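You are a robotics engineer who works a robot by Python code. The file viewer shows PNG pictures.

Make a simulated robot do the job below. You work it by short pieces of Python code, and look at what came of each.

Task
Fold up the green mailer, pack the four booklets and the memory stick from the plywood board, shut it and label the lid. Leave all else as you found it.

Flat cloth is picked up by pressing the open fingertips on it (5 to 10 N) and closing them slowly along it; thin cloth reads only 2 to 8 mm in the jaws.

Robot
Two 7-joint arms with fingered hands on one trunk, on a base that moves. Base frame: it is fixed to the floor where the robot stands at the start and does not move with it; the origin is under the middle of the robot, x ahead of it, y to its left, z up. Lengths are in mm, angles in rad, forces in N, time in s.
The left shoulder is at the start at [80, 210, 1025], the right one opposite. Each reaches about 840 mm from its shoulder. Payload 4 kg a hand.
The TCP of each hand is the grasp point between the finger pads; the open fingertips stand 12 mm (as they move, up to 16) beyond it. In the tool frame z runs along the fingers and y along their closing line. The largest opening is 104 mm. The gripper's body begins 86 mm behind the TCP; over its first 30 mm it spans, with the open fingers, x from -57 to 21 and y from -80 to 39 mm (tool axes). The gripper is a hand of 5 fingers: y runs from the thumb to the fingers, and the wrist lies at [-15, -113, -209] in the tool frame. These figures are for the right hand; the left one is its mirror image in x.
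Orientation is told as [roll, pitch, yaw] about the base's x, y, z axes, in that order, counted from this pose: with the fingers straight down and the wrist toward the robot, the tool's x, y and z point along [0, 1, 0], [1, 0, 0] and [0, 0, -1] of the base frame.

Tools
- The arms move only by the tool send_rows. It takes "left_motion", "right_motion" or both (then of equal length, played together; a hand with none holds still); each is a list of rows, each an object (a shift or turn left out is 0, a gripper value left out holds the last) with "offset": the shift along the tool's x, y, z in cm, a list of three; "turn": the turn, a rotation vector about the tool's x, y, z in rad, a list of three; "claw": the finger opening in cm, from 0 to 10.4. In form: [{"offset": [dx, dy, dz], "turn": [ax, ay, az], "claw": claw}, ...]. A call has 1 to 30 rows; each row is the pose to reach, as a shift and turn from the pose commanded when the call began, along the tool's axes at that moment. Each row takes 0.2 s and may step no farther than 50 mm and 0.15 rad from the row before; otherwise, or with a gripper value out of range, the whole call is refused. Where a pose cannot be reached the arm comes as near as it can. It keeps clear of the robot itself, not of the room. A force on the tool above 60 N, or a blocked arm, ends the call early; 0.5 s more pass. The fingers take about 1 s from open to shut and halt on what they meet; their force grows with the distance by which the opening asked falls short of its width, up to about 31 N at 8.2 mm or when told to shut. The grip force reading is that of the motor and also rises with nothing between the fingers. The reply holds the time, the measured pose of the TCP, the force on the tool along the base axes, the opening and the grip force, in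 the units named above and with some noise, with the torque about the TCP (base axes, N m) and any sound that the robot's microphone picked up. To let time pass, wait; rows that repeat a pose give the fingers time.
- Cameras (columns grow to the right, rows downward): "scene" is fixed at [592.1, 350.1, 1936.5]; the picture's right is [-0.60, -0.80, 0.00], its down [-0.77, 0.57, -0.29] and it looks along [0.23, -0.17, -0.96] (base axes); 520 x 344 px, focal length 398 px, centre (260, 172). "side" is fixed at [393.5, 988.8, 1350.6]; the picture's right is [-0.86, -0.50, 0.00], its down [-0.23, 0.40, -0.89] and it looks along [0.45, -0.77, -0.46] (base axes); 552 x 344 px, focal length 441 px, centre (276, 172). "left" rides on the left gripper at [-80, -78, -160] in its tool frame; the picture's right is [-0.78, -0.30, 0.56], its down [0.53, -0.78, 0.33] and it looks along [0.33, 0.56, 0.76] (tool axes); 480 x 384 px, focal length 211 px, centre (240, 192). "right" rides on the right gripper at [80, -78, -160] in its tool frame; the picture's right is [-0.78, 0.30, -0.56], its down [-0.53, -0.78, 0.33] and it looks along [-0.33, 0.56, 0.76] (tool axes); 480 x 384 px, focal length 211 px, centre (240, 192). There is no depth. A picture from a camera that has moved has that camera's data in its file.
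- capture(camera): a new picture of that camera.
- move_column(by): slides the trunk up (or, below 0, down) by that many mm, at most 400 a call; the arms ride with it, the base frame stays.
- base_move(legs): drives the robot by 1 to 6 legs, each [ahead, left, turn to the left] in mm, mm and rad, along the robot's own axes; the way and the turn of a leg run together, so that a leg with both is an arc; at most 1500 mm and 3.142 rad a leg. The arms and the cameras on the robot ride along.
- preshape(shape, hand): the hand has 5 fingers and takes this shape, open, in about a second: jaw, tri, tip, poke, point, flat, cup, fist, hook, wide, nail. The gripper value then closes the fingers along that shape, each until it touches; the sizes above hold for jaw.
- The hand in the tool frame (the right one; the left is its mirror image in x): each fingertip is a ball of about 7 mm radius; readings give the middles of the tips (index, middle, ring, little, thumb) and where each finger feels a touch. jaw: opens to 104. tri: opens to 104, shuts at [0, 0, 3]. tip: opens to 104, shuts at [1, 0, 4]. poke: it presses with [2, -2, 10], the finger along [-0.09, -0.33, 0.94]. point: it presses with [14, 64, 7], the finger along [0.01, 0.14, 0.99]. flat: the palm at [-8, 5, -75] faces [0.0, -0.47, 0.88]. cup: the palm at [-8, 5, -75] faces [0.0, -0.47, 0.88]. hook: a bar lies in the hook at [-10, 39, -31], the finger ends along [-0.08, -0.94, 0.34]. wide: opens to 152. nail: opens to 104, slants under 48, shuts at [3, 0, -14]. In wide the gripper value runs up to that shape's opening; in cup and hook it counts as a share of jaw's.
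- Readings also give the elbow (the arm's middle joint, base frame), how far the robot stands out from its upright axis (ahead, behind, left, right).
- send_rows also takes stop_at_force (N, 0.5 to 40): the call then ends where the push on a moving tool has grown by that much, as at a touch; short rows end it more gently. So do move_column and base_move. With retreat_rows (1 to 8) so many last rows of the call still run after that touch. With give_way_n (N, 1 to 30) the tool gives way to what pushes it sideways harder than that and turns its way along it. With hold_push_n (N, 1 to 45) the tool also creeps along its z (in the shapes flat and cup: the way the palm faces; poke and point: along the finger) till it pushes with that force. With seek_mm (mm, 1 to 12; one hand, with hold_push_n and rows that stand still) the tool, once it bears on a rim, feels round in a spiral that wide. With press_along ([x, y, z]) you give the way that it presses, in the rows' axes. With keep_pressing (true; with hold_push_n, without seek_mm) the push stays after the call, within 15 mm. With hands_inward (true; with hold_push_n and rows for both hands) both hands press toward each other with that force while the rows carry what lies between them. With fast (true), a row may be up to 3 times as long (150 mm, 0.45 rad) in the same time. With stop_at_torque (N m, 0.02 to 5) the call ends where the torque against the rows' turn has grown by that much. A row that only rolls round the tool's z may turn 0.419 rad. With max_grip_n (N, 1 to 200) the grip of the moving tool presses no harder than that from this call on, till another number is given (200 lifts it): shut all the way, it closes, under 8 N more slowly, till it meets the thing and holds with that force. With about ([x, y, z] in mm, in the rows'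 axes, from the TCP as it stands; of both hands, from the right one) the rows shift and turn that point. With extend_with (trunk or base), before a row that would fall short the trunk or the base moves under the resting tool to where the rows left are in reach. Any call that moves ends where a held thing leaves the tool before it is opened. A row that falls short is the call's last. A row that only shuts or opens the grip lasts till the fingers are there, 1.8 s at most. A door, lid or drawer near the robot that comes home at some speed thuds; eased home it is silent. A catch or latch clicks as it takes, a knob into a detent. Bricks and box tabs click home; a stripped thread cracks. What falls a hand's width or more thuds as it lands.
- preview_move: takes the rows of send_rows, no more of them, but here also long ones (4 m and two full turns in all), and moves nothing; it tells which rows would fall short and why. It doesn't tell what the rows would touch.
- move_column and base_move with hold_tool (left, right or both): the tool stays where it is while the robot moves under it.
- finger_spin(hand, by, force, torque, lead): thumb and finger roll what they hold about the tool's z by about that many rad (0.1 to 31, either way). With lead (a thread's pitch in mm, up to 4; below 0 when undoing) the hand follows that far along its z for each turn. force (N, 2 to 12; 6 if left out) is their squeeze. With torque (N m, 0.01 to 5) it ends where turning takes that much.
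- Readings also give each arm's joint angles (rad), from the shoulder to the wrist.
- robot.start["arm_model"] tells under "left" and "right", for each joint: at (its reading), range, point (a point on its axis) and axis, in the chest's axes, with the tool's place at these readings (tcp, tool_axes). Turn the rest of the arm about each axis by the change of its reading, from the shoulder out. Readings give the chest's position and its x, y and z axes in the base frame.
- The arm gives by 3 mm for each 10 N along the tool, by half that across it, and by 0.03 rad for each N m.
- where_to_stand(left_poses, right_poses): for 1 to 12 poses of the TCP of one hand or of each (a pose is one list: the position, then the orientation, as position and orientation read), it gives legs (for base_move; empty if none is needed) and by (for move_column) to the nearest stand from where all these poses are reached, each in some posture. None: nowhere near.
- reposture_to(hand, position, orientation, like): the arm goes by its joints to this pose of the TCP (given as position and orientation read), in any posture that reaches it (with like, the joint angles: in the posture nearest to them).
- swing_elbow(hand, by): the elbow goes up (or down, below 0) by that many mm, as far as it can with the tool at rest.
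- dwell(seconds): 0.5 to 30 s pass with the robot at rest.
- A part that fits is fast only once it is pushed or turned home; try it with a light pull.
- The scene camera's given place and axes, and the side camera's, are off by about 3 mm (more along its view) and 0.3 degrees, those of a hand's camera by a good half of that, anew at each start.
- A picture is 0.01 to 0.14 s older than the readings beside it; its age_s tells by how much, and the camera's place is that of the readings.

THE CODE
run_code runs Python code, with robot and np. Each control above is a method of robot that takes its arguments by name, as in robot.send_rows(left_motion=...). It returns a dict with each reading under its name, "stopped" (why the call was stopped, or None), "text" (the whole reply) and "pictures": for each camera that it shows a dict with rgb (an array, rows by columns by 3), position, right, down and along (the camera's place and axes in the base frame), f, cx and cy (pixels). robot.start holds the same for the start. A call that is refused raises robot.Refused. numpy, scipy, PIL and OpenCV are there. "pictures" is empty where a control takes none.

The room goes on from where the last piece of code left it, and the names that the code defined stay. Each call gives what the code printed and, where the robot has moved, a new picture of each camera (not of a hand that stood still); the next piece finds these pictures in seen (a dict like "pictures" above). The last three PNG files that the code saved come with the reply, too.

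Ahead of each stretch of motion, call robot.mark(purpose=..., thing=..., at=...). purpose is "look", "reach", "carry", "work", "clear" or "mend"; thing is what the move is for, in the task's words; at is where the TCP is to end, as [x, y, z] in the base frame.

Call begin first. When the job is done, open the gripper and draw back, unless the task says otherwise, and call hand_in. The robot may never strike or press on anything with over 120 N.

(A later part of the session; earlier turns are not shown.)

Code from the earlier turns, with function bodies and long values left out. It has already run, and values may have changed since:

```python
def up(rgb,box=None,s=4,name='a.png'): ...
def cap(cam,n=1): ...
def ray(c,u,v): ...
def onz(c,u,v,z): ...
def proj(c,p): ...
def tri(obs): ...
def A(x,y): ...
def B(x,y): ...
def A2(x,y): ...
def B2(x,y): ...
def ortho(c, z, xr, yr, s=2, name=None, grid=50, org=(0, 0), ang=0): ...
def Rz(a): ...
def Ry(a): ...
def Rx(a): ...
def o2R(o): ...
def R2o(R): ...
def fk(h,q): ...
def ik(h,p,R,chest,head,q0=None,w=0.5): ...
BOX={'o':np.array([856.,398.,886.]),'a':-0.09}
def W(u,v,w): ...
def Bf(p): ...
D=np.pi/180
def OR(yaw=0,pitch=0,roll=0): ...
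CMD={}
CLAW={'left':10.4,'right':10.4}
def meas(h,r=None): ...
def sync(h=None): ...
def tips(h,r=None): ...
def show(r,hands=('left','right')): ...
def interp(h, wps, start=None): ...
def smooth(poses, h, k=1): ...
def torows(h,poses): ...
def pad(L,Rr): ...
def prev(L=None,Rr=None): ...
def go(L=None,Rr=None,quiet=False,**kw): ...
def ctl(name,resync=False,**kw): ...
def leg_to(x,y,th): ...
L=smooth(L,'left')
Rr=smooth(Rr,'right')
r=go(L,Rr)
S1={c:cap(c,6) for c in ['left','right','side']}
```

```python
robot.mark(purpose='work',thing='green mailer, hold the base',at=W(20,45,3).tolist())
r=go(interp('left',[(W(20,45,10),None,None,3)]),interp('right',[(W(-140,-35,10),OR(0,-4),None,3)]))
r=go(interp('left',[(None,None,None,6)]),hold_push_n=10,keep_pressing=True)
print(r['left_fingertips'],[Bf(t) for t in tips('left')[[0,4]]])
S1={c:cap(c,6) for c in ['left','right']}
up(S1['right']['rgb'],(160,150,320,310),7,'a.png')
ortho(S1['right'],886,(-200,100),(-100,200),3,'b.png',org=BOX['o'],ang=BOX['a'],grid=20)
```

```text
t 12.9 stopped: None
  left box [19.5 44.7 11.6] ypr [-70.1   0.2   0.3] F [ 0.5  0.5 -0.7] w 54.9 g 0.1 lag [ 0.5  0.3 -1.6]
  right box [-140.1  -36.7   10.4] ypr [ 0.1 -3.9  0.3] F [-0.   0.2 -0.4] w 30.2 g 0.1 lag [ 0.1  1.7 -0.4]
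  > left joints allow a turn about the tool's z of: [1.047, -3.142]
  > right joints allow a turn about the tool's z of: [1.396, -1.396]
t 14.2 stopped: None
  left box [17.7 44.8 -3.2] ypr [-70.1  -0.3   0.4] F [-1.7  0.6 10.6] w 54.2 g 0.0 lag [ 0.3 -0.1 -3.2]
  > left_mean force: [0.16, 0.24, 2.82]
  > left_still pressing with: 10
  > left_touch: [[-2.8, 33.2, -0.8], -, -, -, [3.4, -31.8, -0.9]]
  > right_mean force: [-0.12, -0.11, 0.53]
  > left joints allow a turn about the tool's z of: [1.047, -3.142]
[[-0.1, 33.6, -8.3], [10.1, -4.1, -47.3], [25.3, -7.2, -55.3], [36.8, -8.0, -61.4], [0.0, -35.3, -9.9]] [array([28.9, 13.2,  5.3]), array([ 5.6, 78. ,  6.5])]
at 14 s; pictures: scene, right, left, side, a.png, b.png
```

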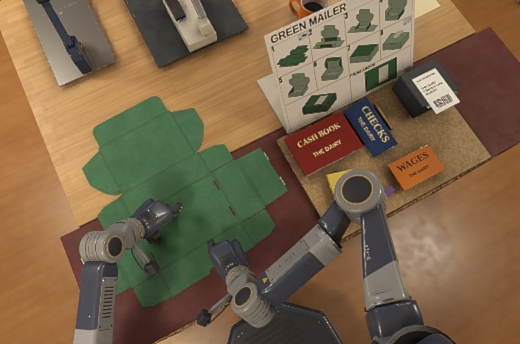

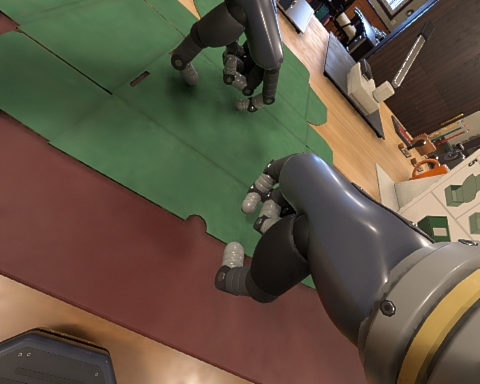

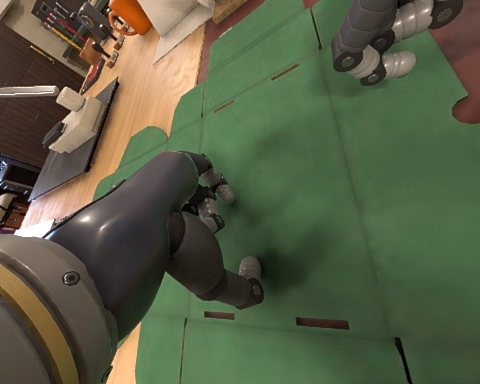

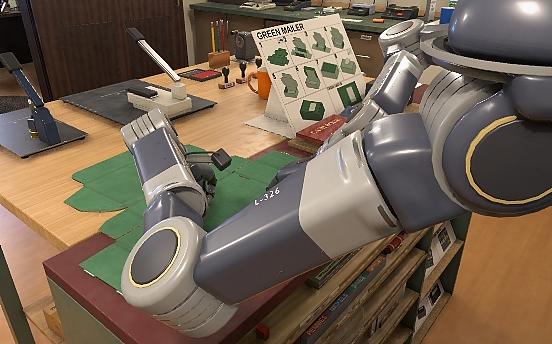

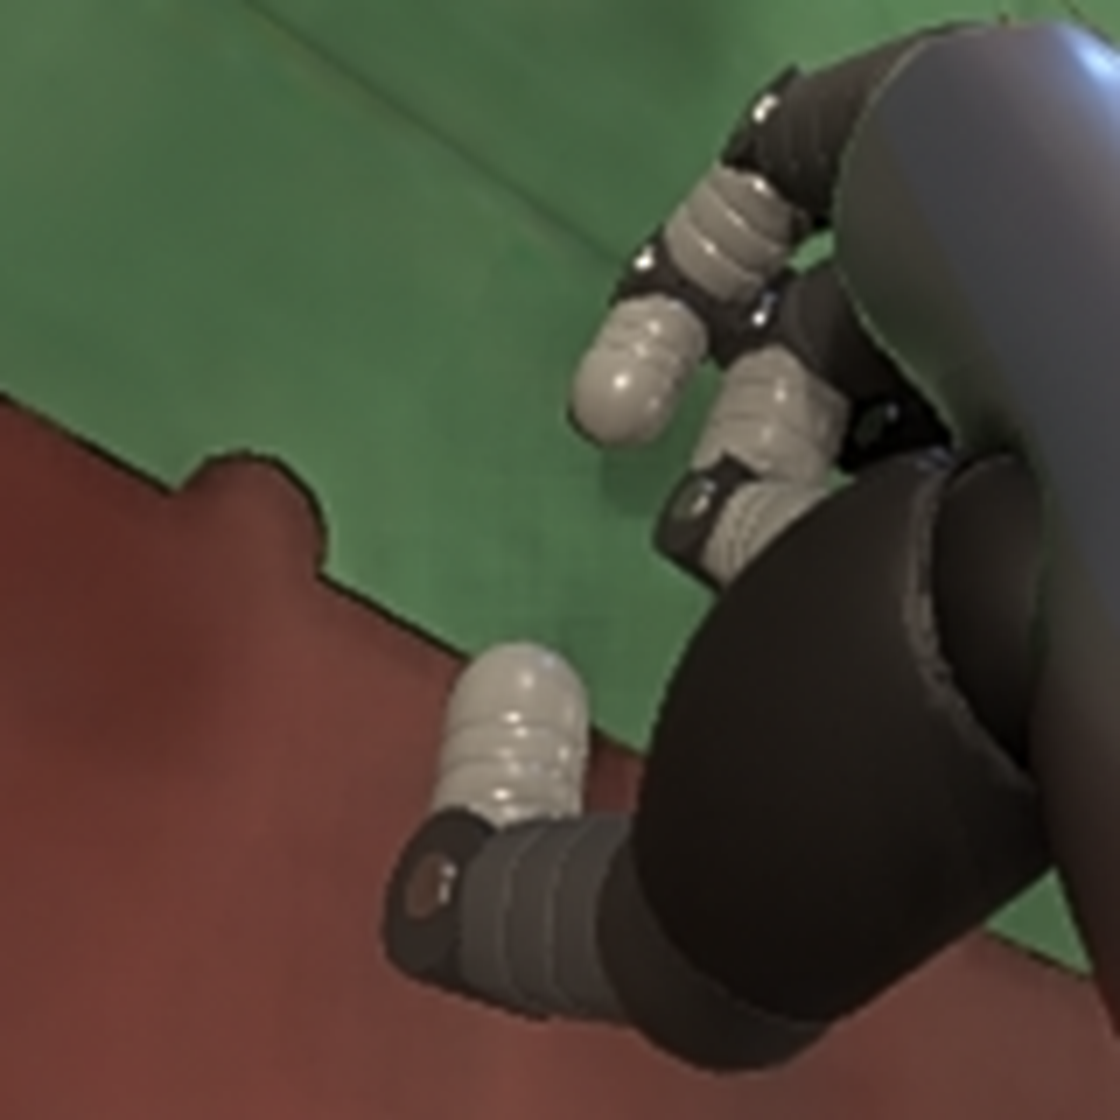

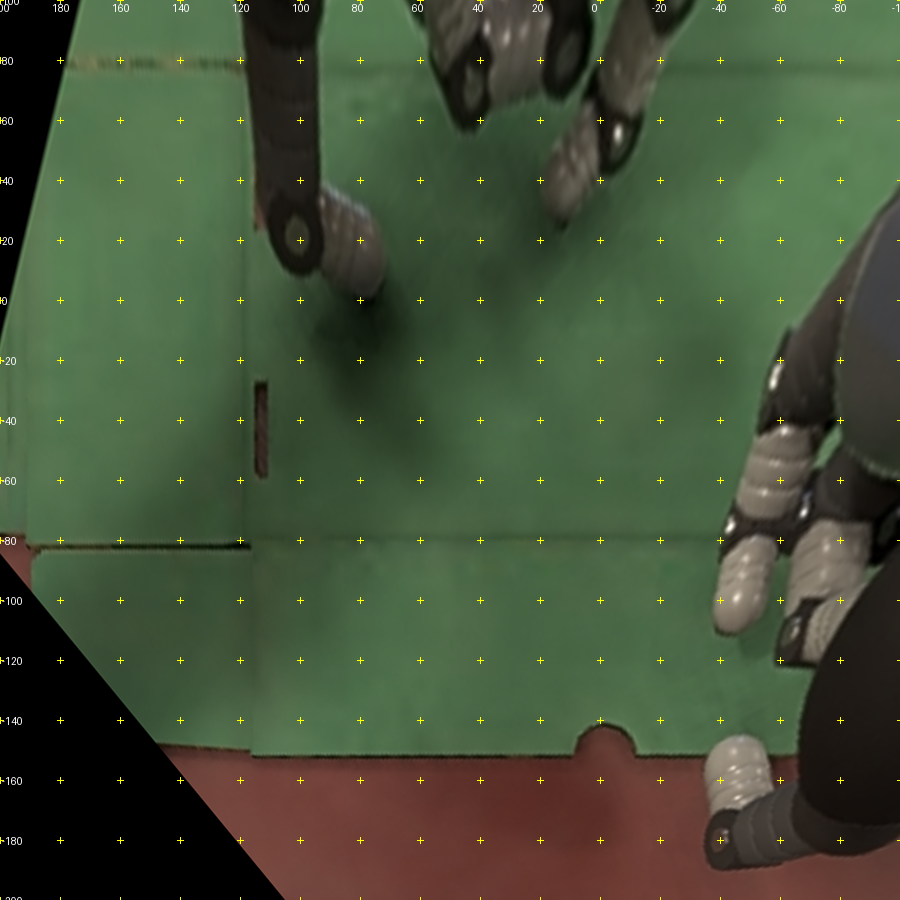

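```python
BOX['o'][2]=881.0
robot.mark(purpose='reach',thing='green mailer, front wall',at=W(-140,-35,-4).tolist())
r=go(None,interp('right',[(W(-140,-35,-10),None,None,6)]),stop_at_force=2.5)
print(r['right_fingertips'],[Bf(t) for t in tips('right')[[0,4]]])
S1={c:cap(c,6) for c in ['left','right']}
up(S1['right']['rgb'],(160,150,320,310),7,'a.png')
ortho(S1['right'],882.5,(-200,100),(-100,200),3,'b.png',org=BOX['o'],ang=BOX['a'],grid=20)
ortho(S1['left'],882.5,(-200,100),(-100,200),3,'c.png',org=BOX['o'],ang=BOX['a'],grid=20)
```

```text
t 16.2 stopped: stopped in row 6 (right hand): the force on the tool changed by as much as was asked; the commanded pose now lies on the row's line, as far along as the tool got
  right box [-141.5  -35.    -7.4] ypr [-0.1 -4.   0.3] F [0.1 0.1 1.6] w 29.7 g 0.1 lag [ 0.  -0.  -0.5]
  > left_still pressing with: 10
  > left_touch: [[-3.2, 33.6, -0.8], -, -, -, [3.2, -31.8, -0.3]]
  > right_touch: [[5.7, 18.3, -6.4], -, -, -, -]
  > right joints allow a turn about the tool's z of: [1.571, -1.396]
  > stopped in row 6 (right hand): the force on the tool changed by as much as was asked; the commanded pose now lies on the row's line, as far along as the tool got
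[[2.0, 21.6, -13.9], [-9.3, -3.9, -47.6], [-25.5, -7.0, -55.2], [-37.3, -8.2, -62.3], [1.6, -22.8, -14.7]] [array([-120.9,  -33.1,    8. ]), array([-165.3,  -33.5,    5.7])]
at 16 s; pictures: scene, right, side, a.png, b.png, c.png
```

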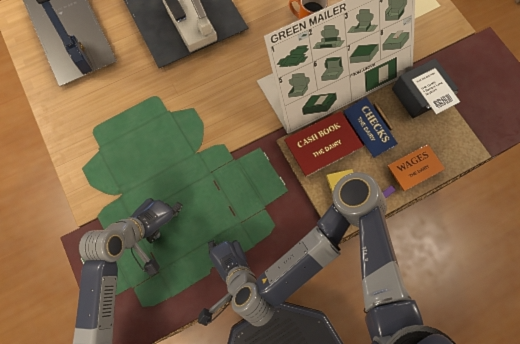

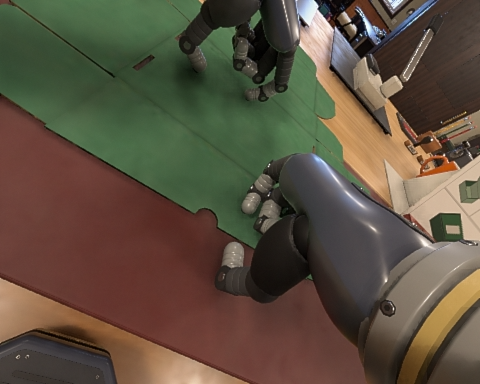

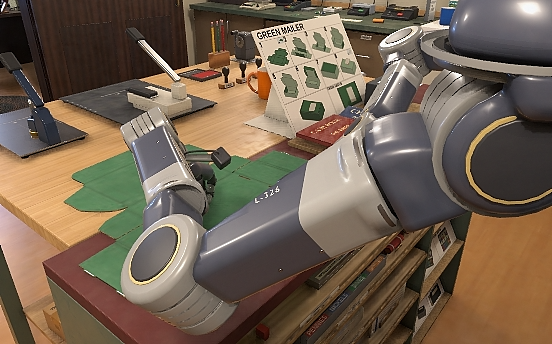

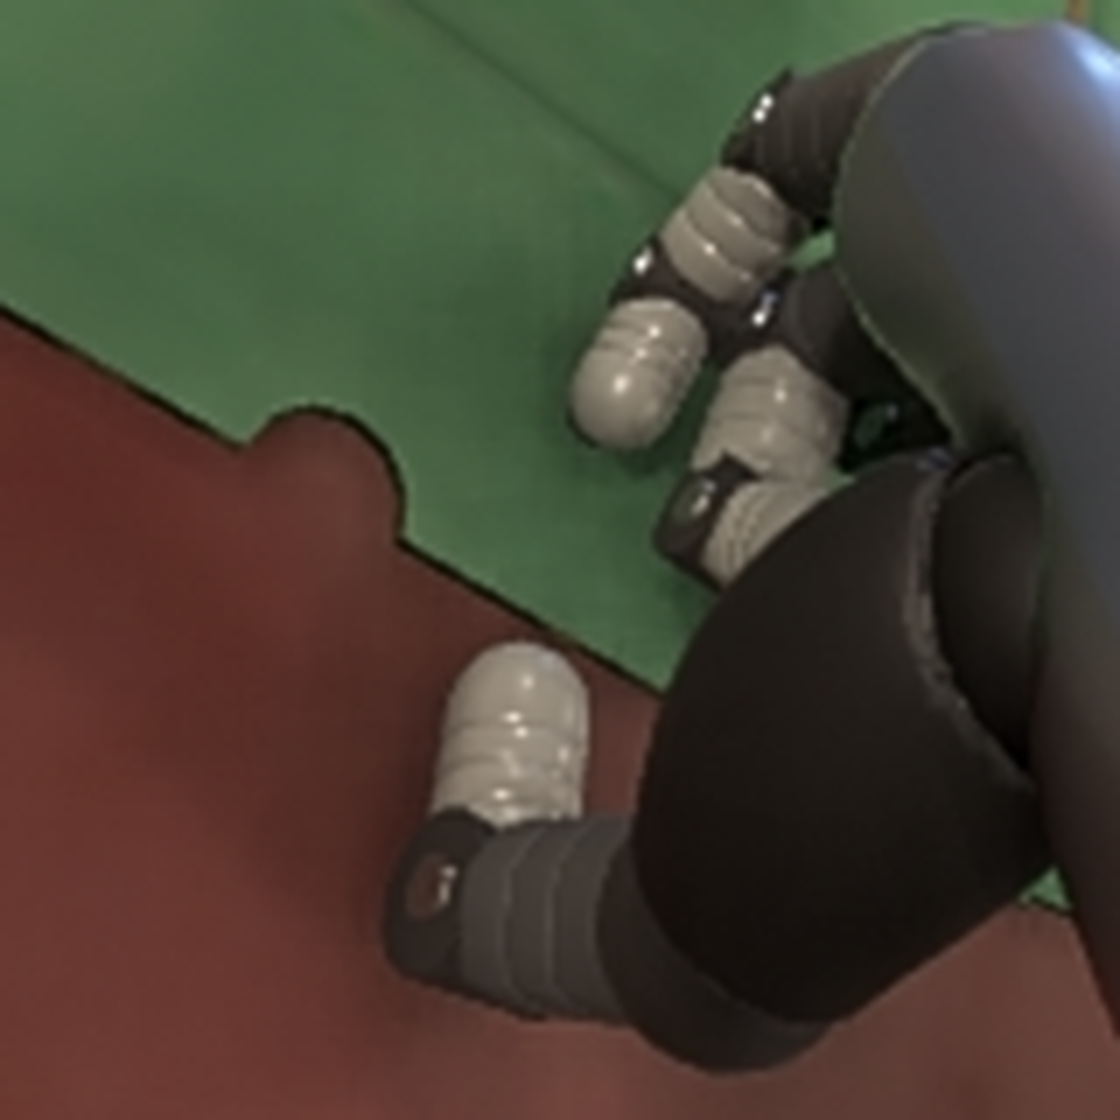

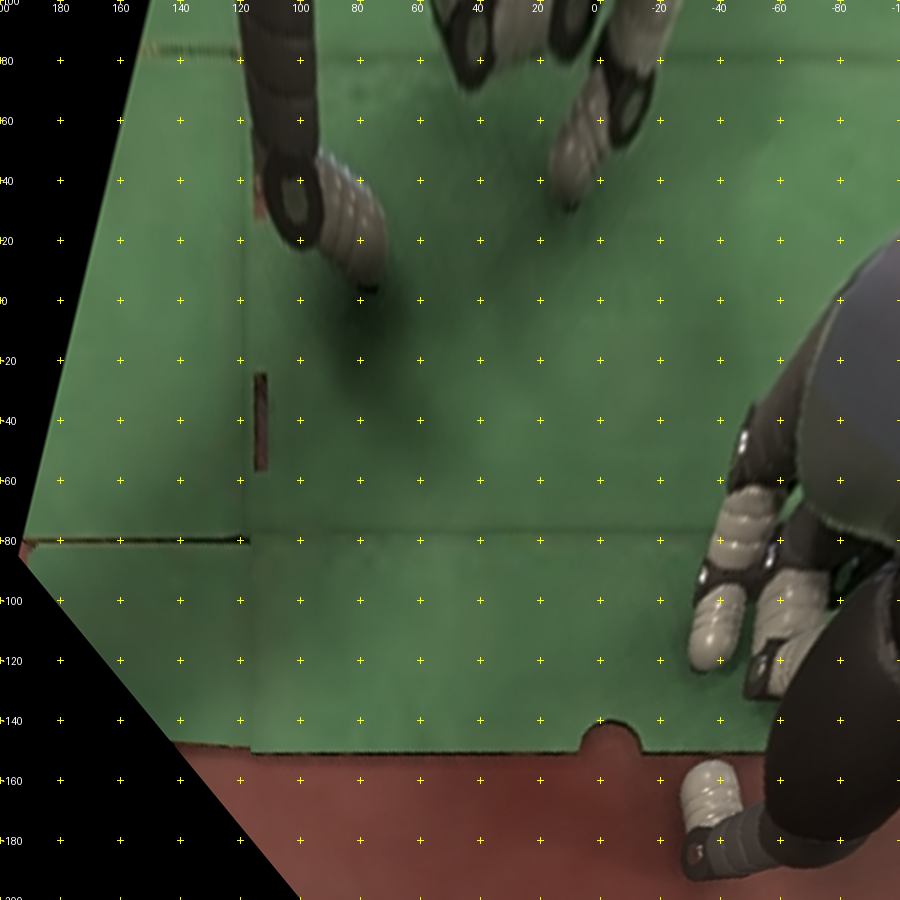

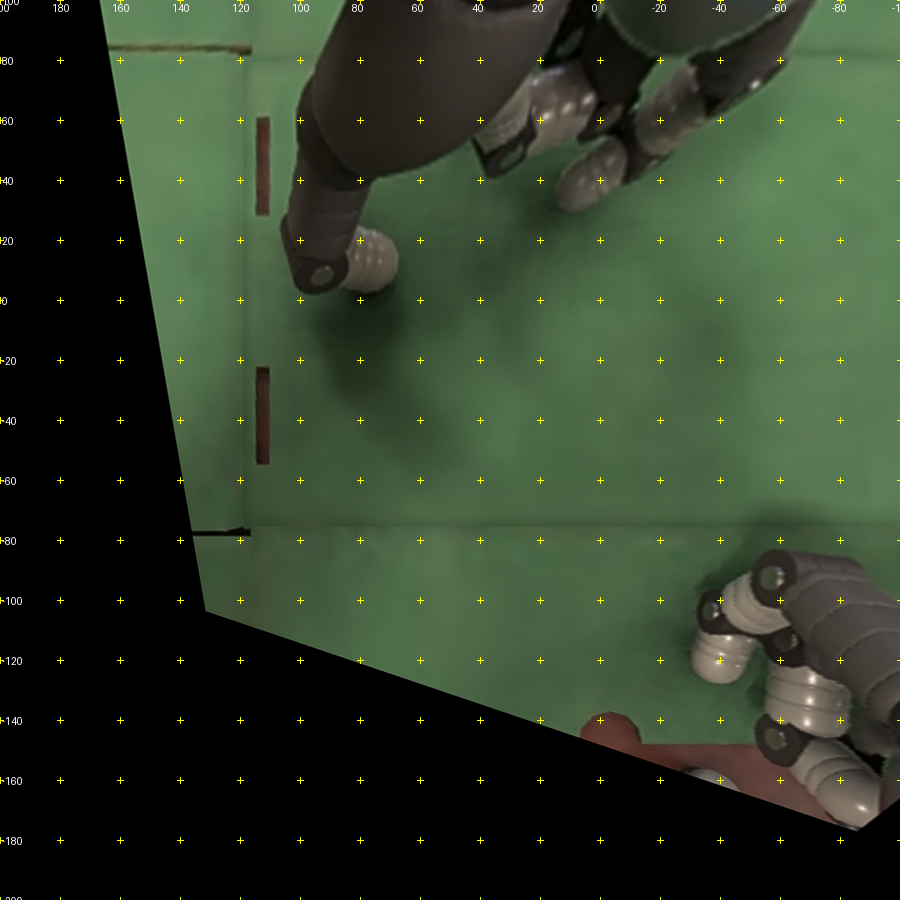

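```python
def tcp_for(pt,R,off): return np.array(pt,float)-R@np.array(off,float)
TH=np.array([1.6,-22.8,-14.7])
R=OR(0,-8)
r=go(None,interp('right',[(tcp_for(W(-162,-33.5,2.0),R,TH),R,None,4)]),stop_at_force=2.0)
print([Bf(t) for t in tips('right')[[0,4]]])
```

```text
t 17.1 stopped: stopped in row 2 (right hand): the force on the tool changed by as much as was asked; the commanded pose now lies on the row's line, as far along as the tool got
  right box [-141.5  -35.5   -7.1] ypr [ 0.1 -5.   0.1] F [-0.1 -0.3  1.3] w 29.3 g 0.0 lag [ 0.   0.  -0.4]
  > left_still pressing with: 10
  > left_touch: [[-2.8, 33.4, -0.2], -, -, -, [3.5, -32.0, -0.7]]
  > right_touch: [[5.5, 17.5, -5.9], -, -, -, -]
  > right joints allow a turn about the tool's z of: [1.396, -6.283]
  > stopped in row 2 (right hand): the force on the tool changed by as much as was asked; the commanded pose now lies on the row's line, as far along as the tool got
[array([-121.2,  -33.5,    8.6]), array([-165.5,  -33.9,    5.6])]
at 17 s; pictures: scene, side
```

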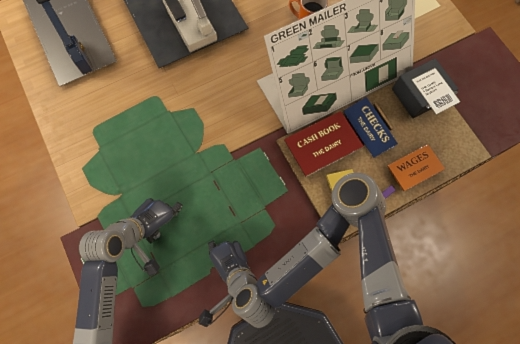

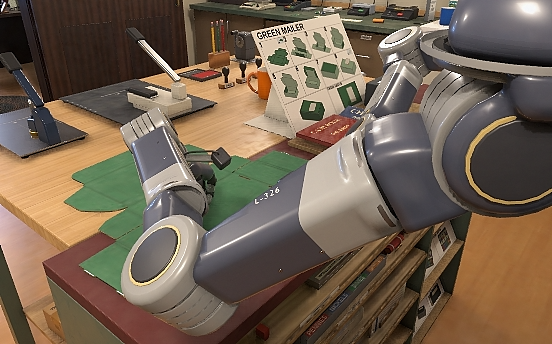

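```python
R=OR(0,-10)
r=go(None,interp('right',[(tcp_for(W(-164,-33.5,5.6),R,TH),R,None,2),(None,None,None,4)]),hold_push_n=2)
print([Bf(t) for t in tips('right')[[0,4]]],r['right_fingertips'])
```

```text
t 18.5 stopped: None
  right box [-138.6  -36.4   -2.5] ypr [ 0.1 -9.9 -0.1] F [0.7 0.4 1.9] w 30.2 g 0.0 lag [-0.1 -0.1 -0.5]
  > left_mean force: [-0.82, -0.3, 10.11]
  > left_still pressing with: 10
  > left_touch: [[-4.0, 32.9, 0.0], -, -, -, [2.8, -33.1, -0.2]]
  > right_mean force: [-0.52, -0.08, 2.74]
  > right_touch: [-, -, -, -, [-2.5, -24.1, -7.1]]
  > right joints allow a turn about the tool's z of: [1.396, -6.283]
[array([-118.3,  -34.5,   14.8]), array([-163.6,  -34.9,    8.1])] [[1.9, 22.9, -13.6], [-9.3, -3.9, -47.6], [-25.5, -7.0, -55.2], [-37.3, -8.2, -62.3], [1.6, -22.8, -14.7]]
at 19 s; pictures: scene, right, side
```

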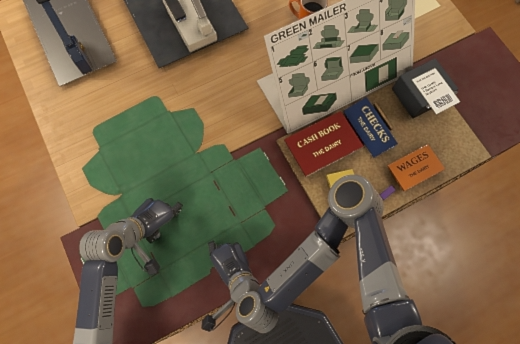

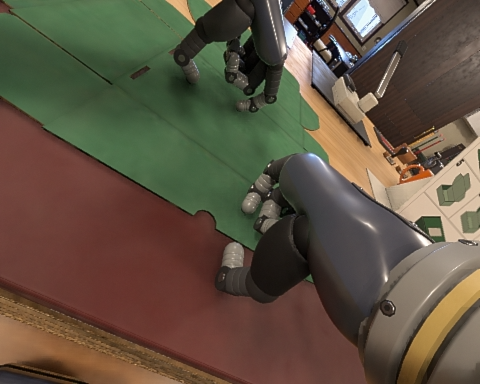

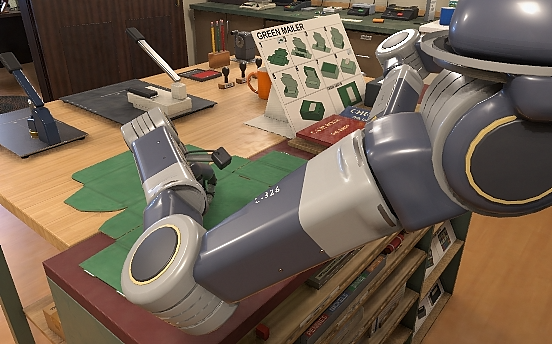

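```python
robot.mark(purpose='work',thing='green mailer, front wall',at=W(-126,-36,-2).tolist())
p,R=CMD['right']; du=Rz(BOX['a'])@np.array([1,0,0.]); dv=Rz(BOX['a'])@np.array([0,1,0.]); dz=np.array([0,0,1.])
r=go(None,interp('right',[(p+du*15,R,None,6)]),stop_at_force=5)
print([Bf(t) for t in tips('right')[[0,4]]],r['right_fingertips'])
S1={c:cap(c,6) for c in ['left','right']}
up(S1['right']['rgb'],(160,150,320,310),7,'a.png')
up(S1['left']['rgb'],(320,0,480,160),6,'b.png')
```

```text
t 20.5 stopped: stopped in row 6 (right hand): the force on the tool changed by as much as was asked; the commanded pose now lies on the row's line, as far along as the tool got
  right box [-127.7  -36.6   -3.9] ypr [ 0.1 -9.9 -0.1] F [-1.6 -0.1 -0.5] w 30.9 g 0.1 lag [0.2 0.  0.1]
  > left_still pressing with: 10
  > left_touch: [[-3.0, 33.6, 0.0], -, -, -, [5.4, -32.3, -0.5]]
  > right_touch: [-, -, -, -, [-2.3, -18.4, -6.9]]
  > right joints allow a turn about the tool's z of: [1.396, -6.283]
  > stopped in row 6 (right hand): the force on the tool changed by as much as was asked; the commanded pose now lies on the row's line, as far along as the tool got
[array([-107.5,  -34.6,   13.4]), array([-153.9,  -34.2,    7.1])] [[1.9, 22.9, -13.6], [-9.3, -3.9, -47.6], [-25.5, -7.0, -55.2], [-37.3, -8.2, -62.3], [2.4, -23.9, -15.3]]
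at 20 s; pictures: scene, right, side, a.png, b.png
```

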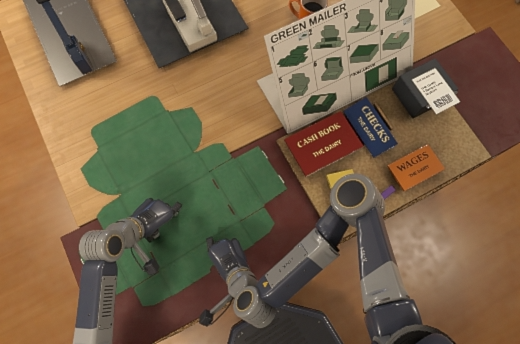

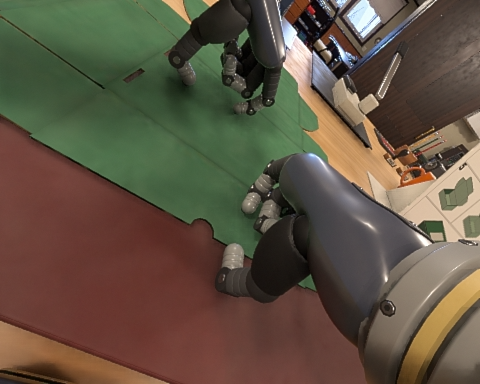

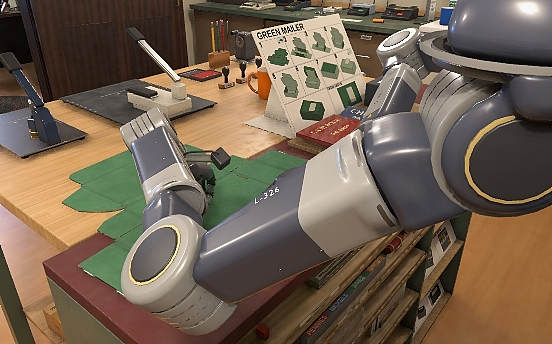

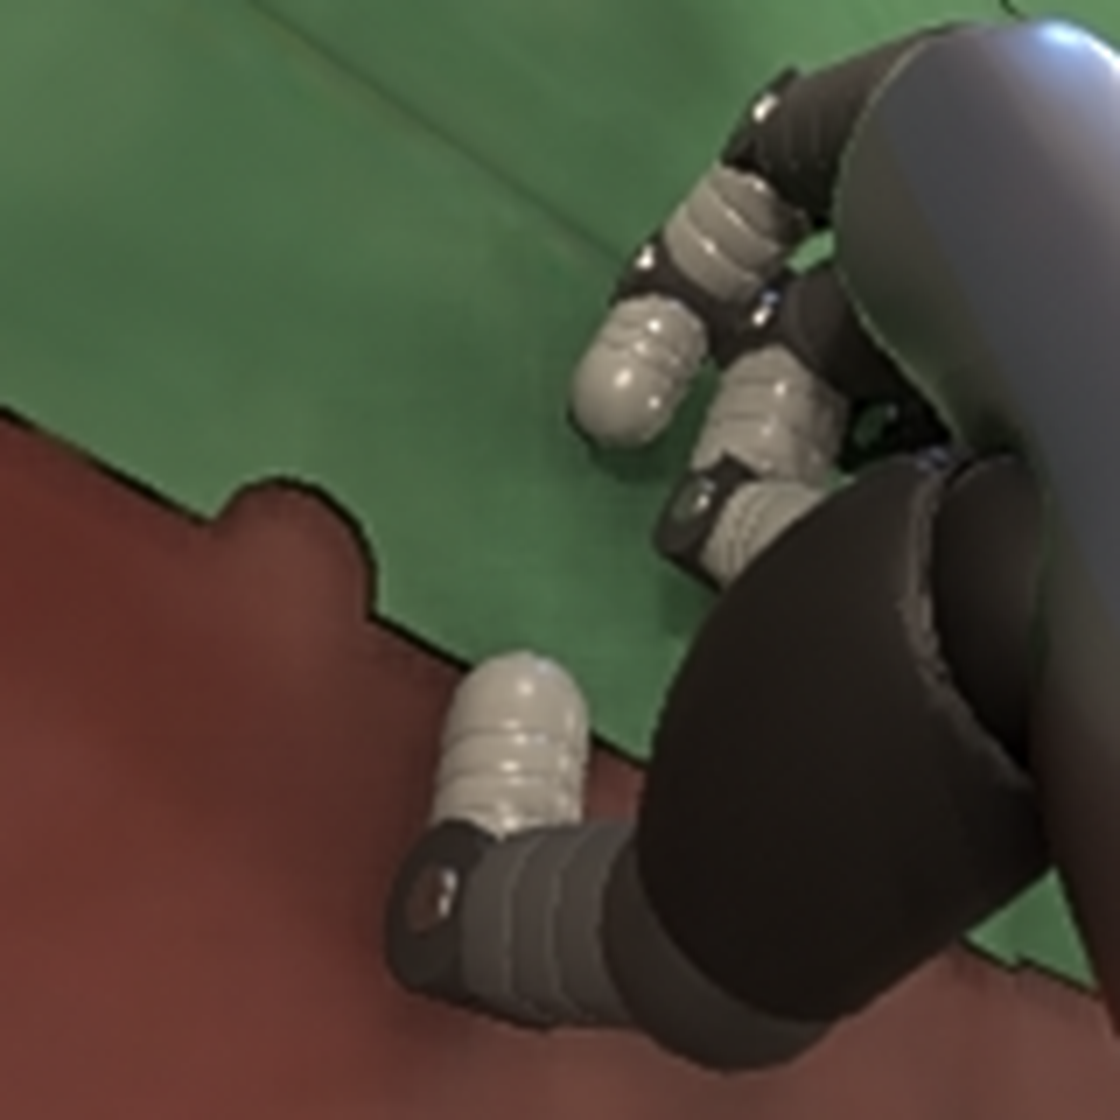

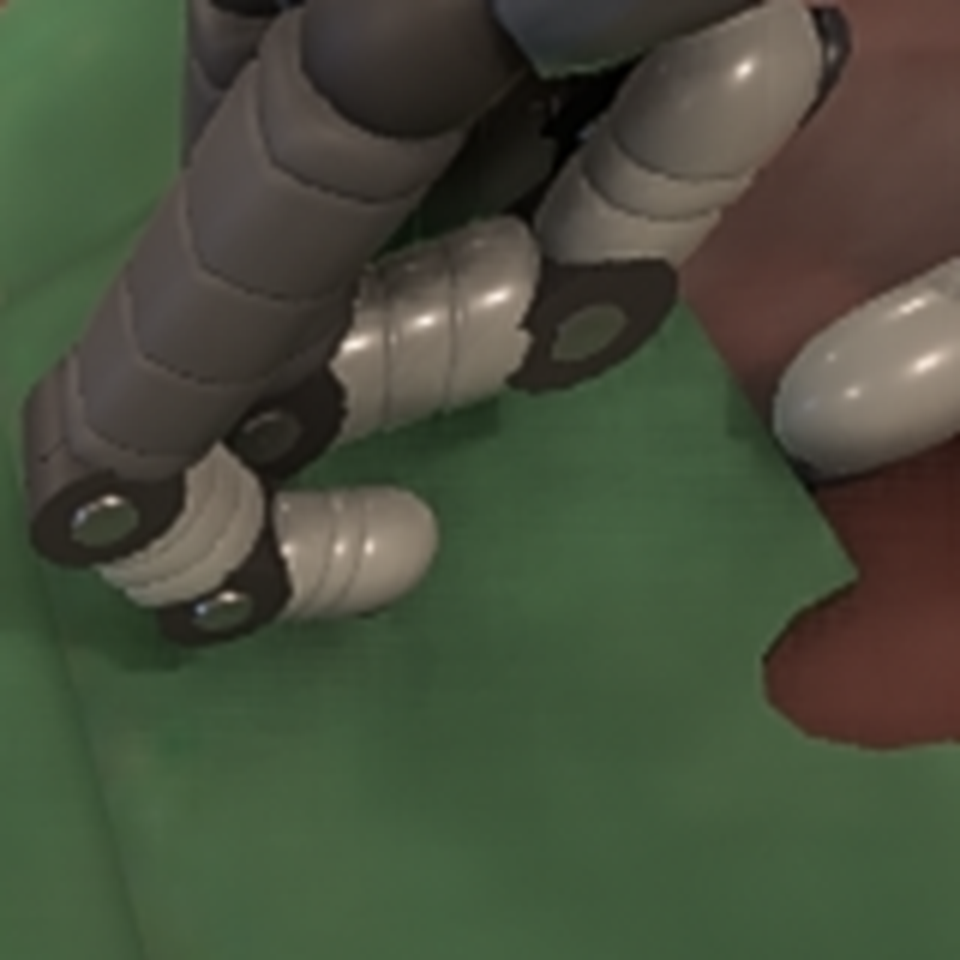

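```python
NAIL=np.array([1.6,-17.5,-6.5])
p,R=CMD['right']; n0=Bf(p+R@NAIL); print(n0)
hu=n0[0]+73
path=[]
for th,dr in [(0,1.0),(1.5,1.5),(4,2.0),(8,2.2),(13,2.5),(19,2.7)]:
    rr=73-dr
    path.append((tcp_for(W(hu-rr*np.cos(th*D),n0[1],n0[2]+rr*np.sin(th*D)),R,NAIL),R,3.0))
r=go(None,path)
S1={c:cap(c,4) for c in ['left','right']}
up(S1['right']['rgb'],(160,150,320,310),7,'a.png')
```

```text
[-145.8  -35.    -0.4]
t 22.2 stopped: None
  right box [-120.6  -34.2   19.2] ypr [ 0.1 -9.9 -0.1] F [ 0.4 -0.6 -0.4] w 29.8 g 0.0 lag [-0.4 -2.3 -0.1]
  > left_still pressing with: 10
  > left_touch: [[-2.6, 32.5, -1.1], -, -, -, [3.5, -32.3, -1.1]]
  > right joints allow a turn about the tool's z of: [1.396, -6.283]
at 22 s; pictures: scene, right, side, a.png
```

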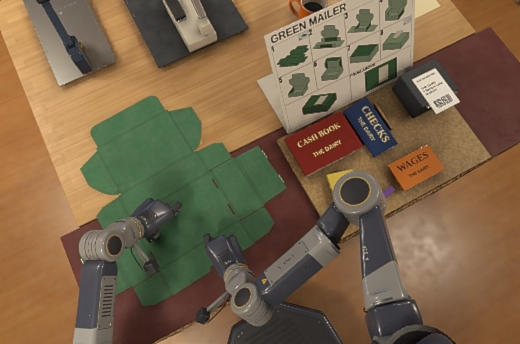

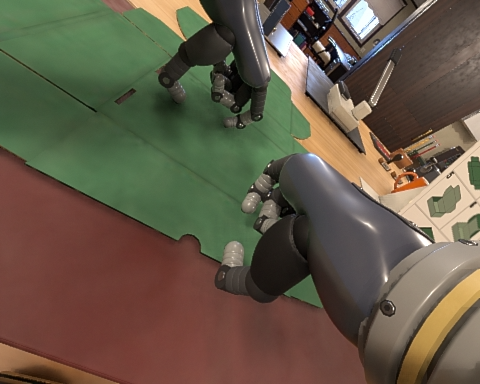

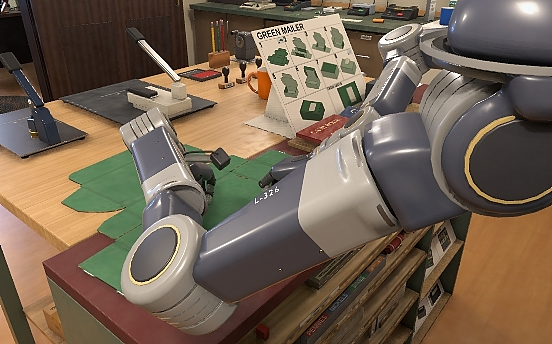

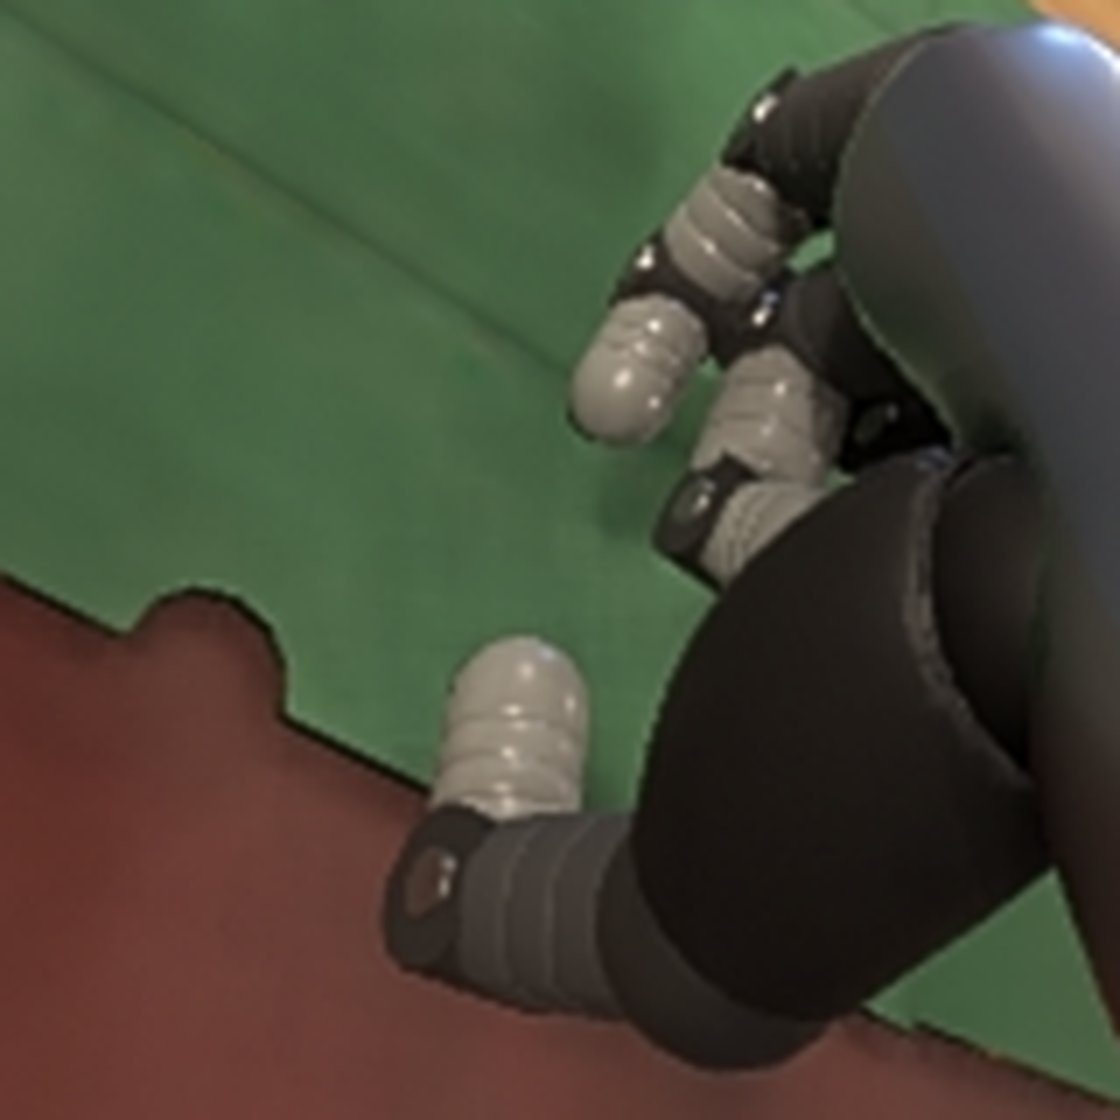

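```python
S1['scene']=cap('scene',6)
ortho(S1['right'],882.5,(-200,100),(-100,200),3,'b.png',org=BOX['o'],ang=BOX['a'],grid=20)
ortho(S1['left'],882.5,(-200,100),(-100,200),3,'c.png',org=BOX['o'],ang=BOX['a'],grid=20)
ortho(S1['scene'],882.5,(-280,400),(-340,340),2,'a.png',org=BOX['o'],ang=BOX['a'])
```

```text
at 22 s; pictures: b.png, c.png, a.png
```

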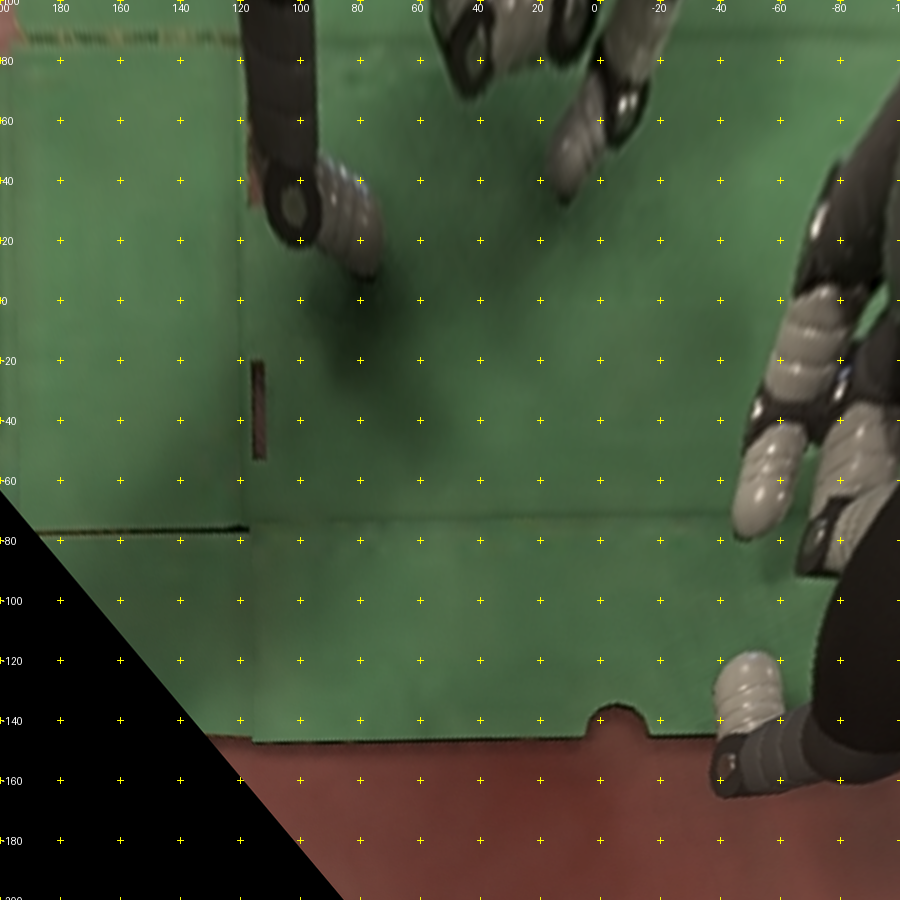

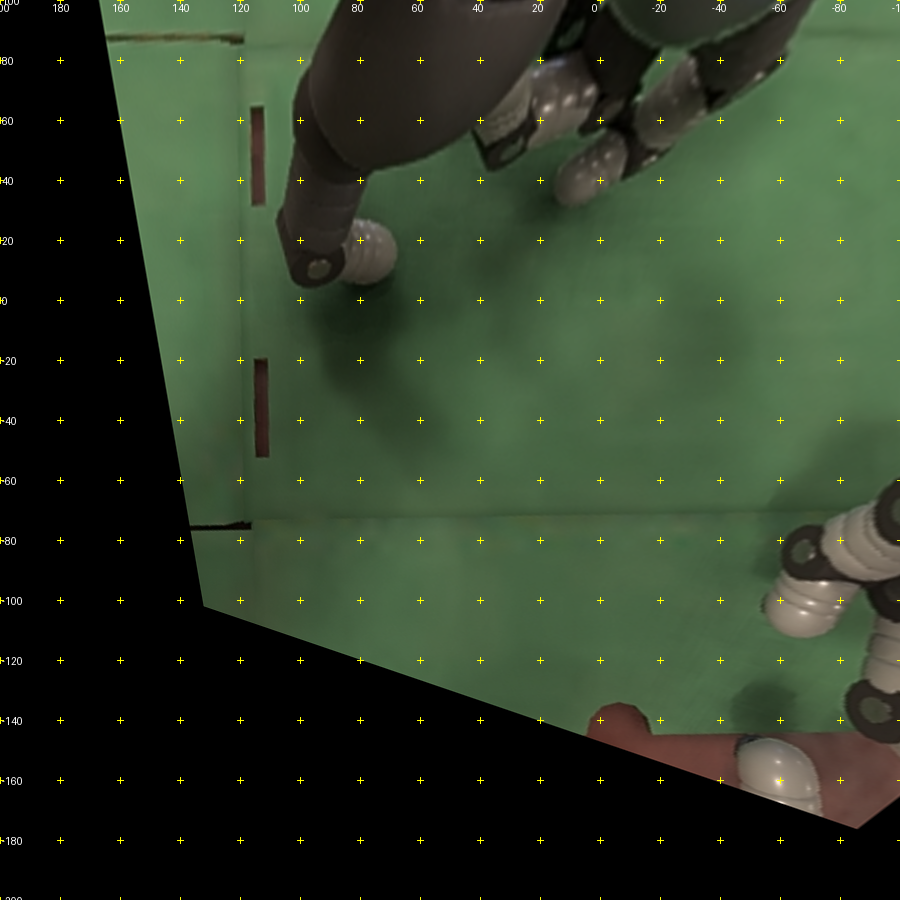

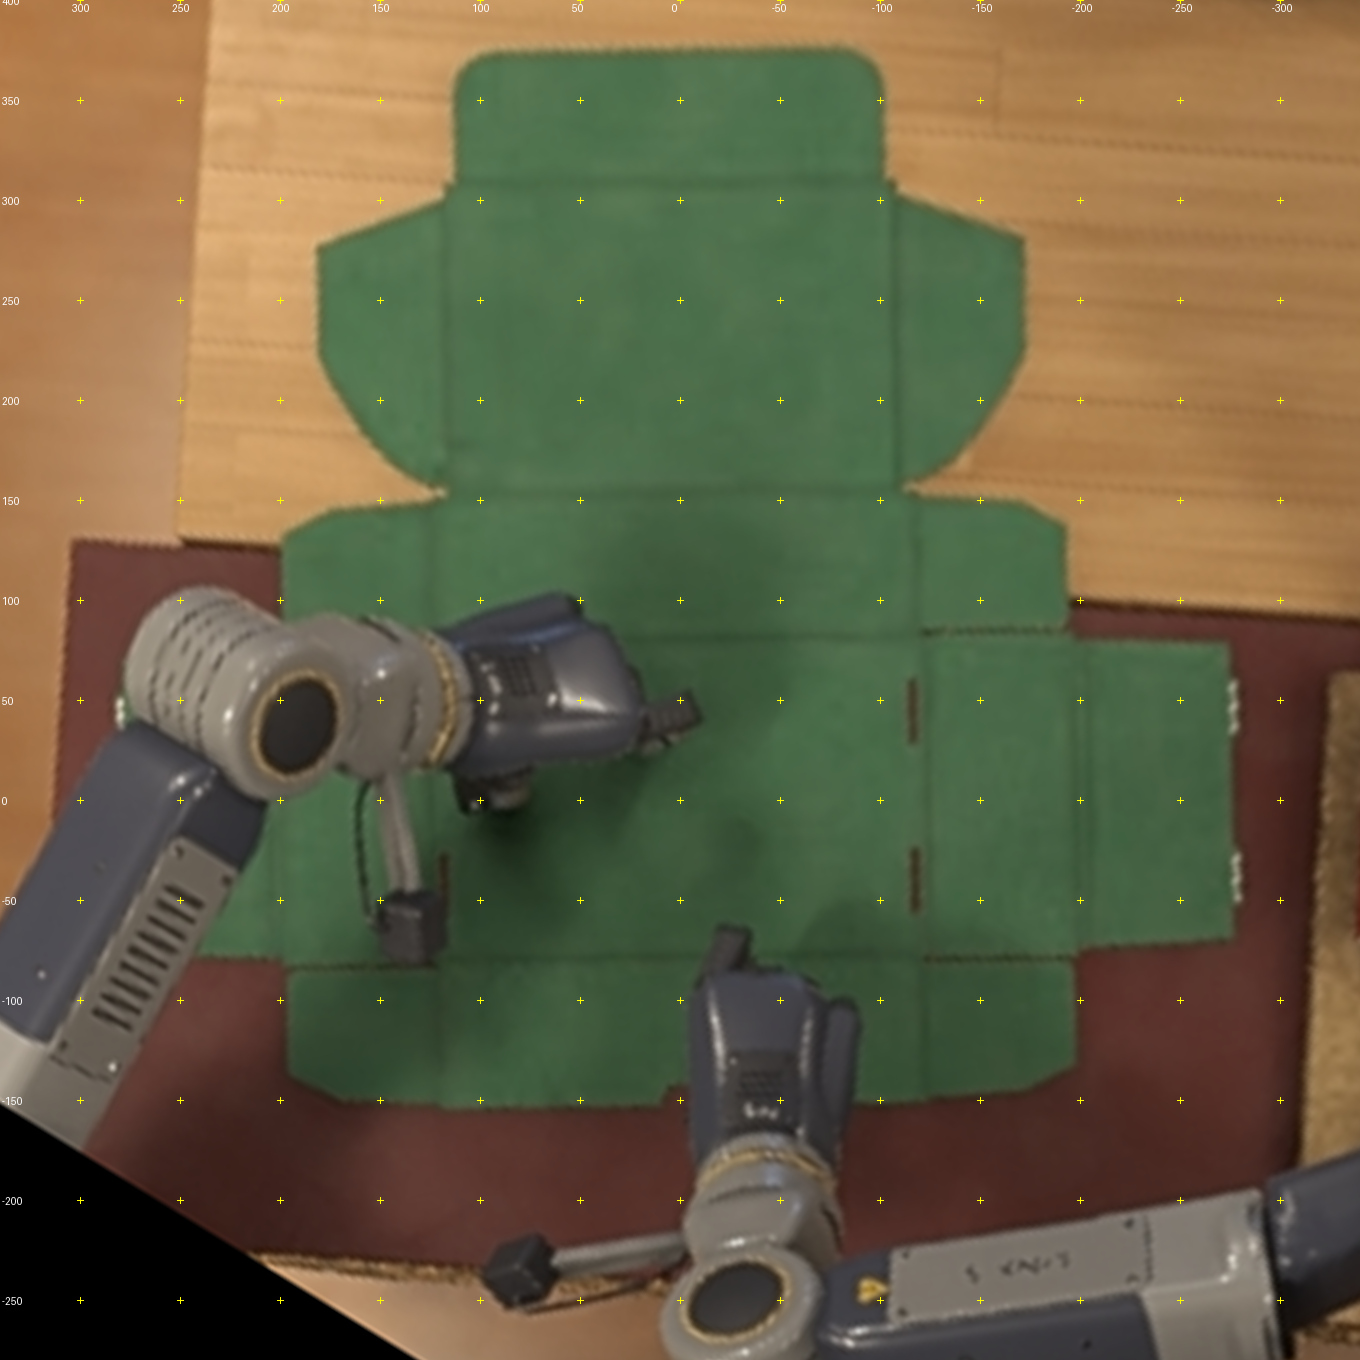

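```python
BOX['o']=W(7.7,-3.3,0); BOX['a']+=0.016
du=Rz(BOX['a'])@np.array([1,0,0.]); dv=Rz(BOX['a'])@np.array([0,1,0.])
robot.mark(purpose='mend',thing='green mailer, front wall',at=W(-130,-22,0).tolist())
sync('left'); p,R=CMD['left']; CMD['left']=(p-dz*3,R)
r=go(interp('left',[(None,None,None,2)]),hold_push_n=20,keep_pressing=True)
NAIL=np.array([-3.2,-28.9,-2.1]); R=OR(3,-5)
r=go(None,interp('right',[(tcp_for(W(-159,-27,12),R,NAIL),R,5.0,2),(tcp_for(W(-159,-27,2),R,NAIL),R,5.0,2)]))
r=go(None,interp('right',[(None,None,None,4)]),hold_push_n=4)
print([Bf(t) for t in tips('right')[[0,4]]],r['right_fingertips'])
```

```text
t 23.0 stopped: None
  left box [13.9 46.   0.3] ypr [-70.8  -0.6   0.5] F [ 0.1  1.6 19.2] w 54.5 g 0.2 lag [ 0.  -0.3 -5.8]
  > left_mean force: [1.38, 1.31, 16.76]
  > left_still pressing with: 20
  > left_touch: [[-3.3, 32.8, -0.8], -, -, -, [3.8, -31.7, -1.3]]
  > right_mean force: [0.06, 0.15, -0.16]
  > left joints allow a turn about the tool's z of: [1.047, -3.142]
t 24.1 stopped: None
  right box [-129.6  -20.4    1.3] ypr [ 2.8 -5.4  0.2] F [-0.3  1.2 -0.6] w 49.8 g 0.1 lag [-0.6 -1.9  1.1]
  > left_still pressing with: 20
  > left_touch: [[-3.5, 33.8, -1.5], -, -, -, [3.2, -31.8, -0.5]]
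  > right joints allow a turn about the tool's z of: [1.571, -6.283]
t 25.4 stopped: None
  right box [-127.8  -20.3   -2.1] ypr [ 2.8 -5.4  0.2] F [0.2 0.  2.7] w 49.3 g 0.0 lag [ 0.   0.  -0.8]
  > left_mean force: [-0.42, 2.43, 19.27]
  > left_still pressing with: 20
  > left_touch: [[-2.6, 32.9, -1.1], -, -, -, [4.0, -32.1, -0.7]]
  > right_mean force: [-0.11, 0.17, 0.36]
  > right_touch: [-, -, -, -, [-3.6, -27.7, -5.1]]
  > right joints allow a turn about the tool's z of: [1.571, -1.396]
[array([-98.2, -17.9,  14.3]), array([-161.7,  -20.8,    9.1])] [[1.0, 31.1, -13.5], [-9.3, -3.9, -47.6], [-25.5, -7.0, -55.2], [-37.3, -8.2, -62.3], [1.2, -32.7, -14.3]]
at 25 s; pictures: scene, right, side
```

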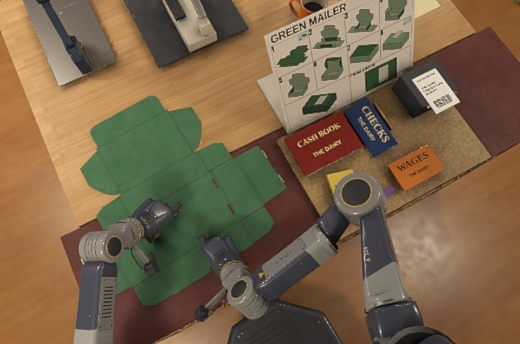

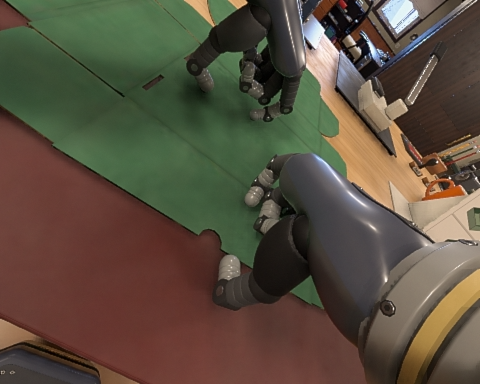

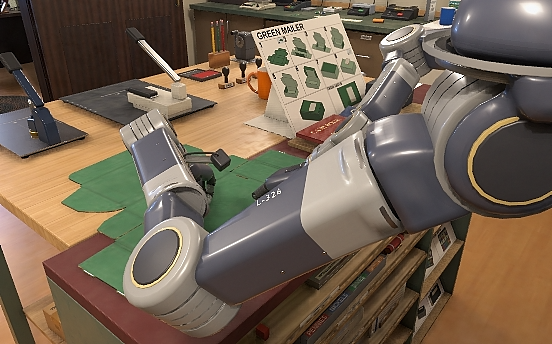

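```python
robot.mark(purpose='work',thing='green mailer, front wall',at=W(-119,-20,-2).tolist())
NAIL=np.array([-3.6,-27.7,-5.3])
p,R=CMD['right']
r=go(None,interp('right',[(p+du*9,R,None,6),(None,None,None,2)]),hold_push_n=4)
print([Bf(t) for t in tips('right')[[0,4]]],r['right_fingertips'],r['left_position'],r['left_wrist_force'])
S1={c:cap(c,6) for c in ['left','right']}
up(S1['right']['rgb'],(160,190,280,310),8,'a.png')
up(S1['left']['rgb'],(380,20,480,120),9,'b.png')
ortho(S1['right'],882.5,(-200,100),(-100,200),3,'c.png',org=BOX['o'],ang=BOX['a'],grid=20)
```

```text
t 27.3 stopped: None
  right box [-123.1  -20.4   -2.7] ypr [ 3.1 -4.9  0.2] F [-5.4 -2.   4.9] w 50.0 g 0.0 lag [ 0.9  0.3 -1.5]
  > left_mean force: [0.27, 2.63, 19.98]
  > left_still pressing with: 20
  > left_touch: [[-3.0, 32.8, -0.7], -, -, -, [4.0, -32.2, -1.3]]
  > right_mean force: [-5.95, -0.56, 4.57]
  > right_touch: [-, -, -, -, [-2.0, -30.2, -4.8]]
  > right joints allow a turn about the tool's z of: [1.745, -1.222]
[array([-93.4, -17.8,  13.4]), array([-157.6,  -22.5,    7.3])] [[1.0, 31.1, -13.5], [-9.3, -3.9, -47.6], [-25.5, -7.0, -55.2], [-37.3, -8.2, -62.3], [-0.2, -33.6, -12.9]] [884.4, 438.9, 881.2] [-0.7, 2.7, 19.1]
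at 27 s; pictures: scene, right, side, a.png, b.png, c.png
```

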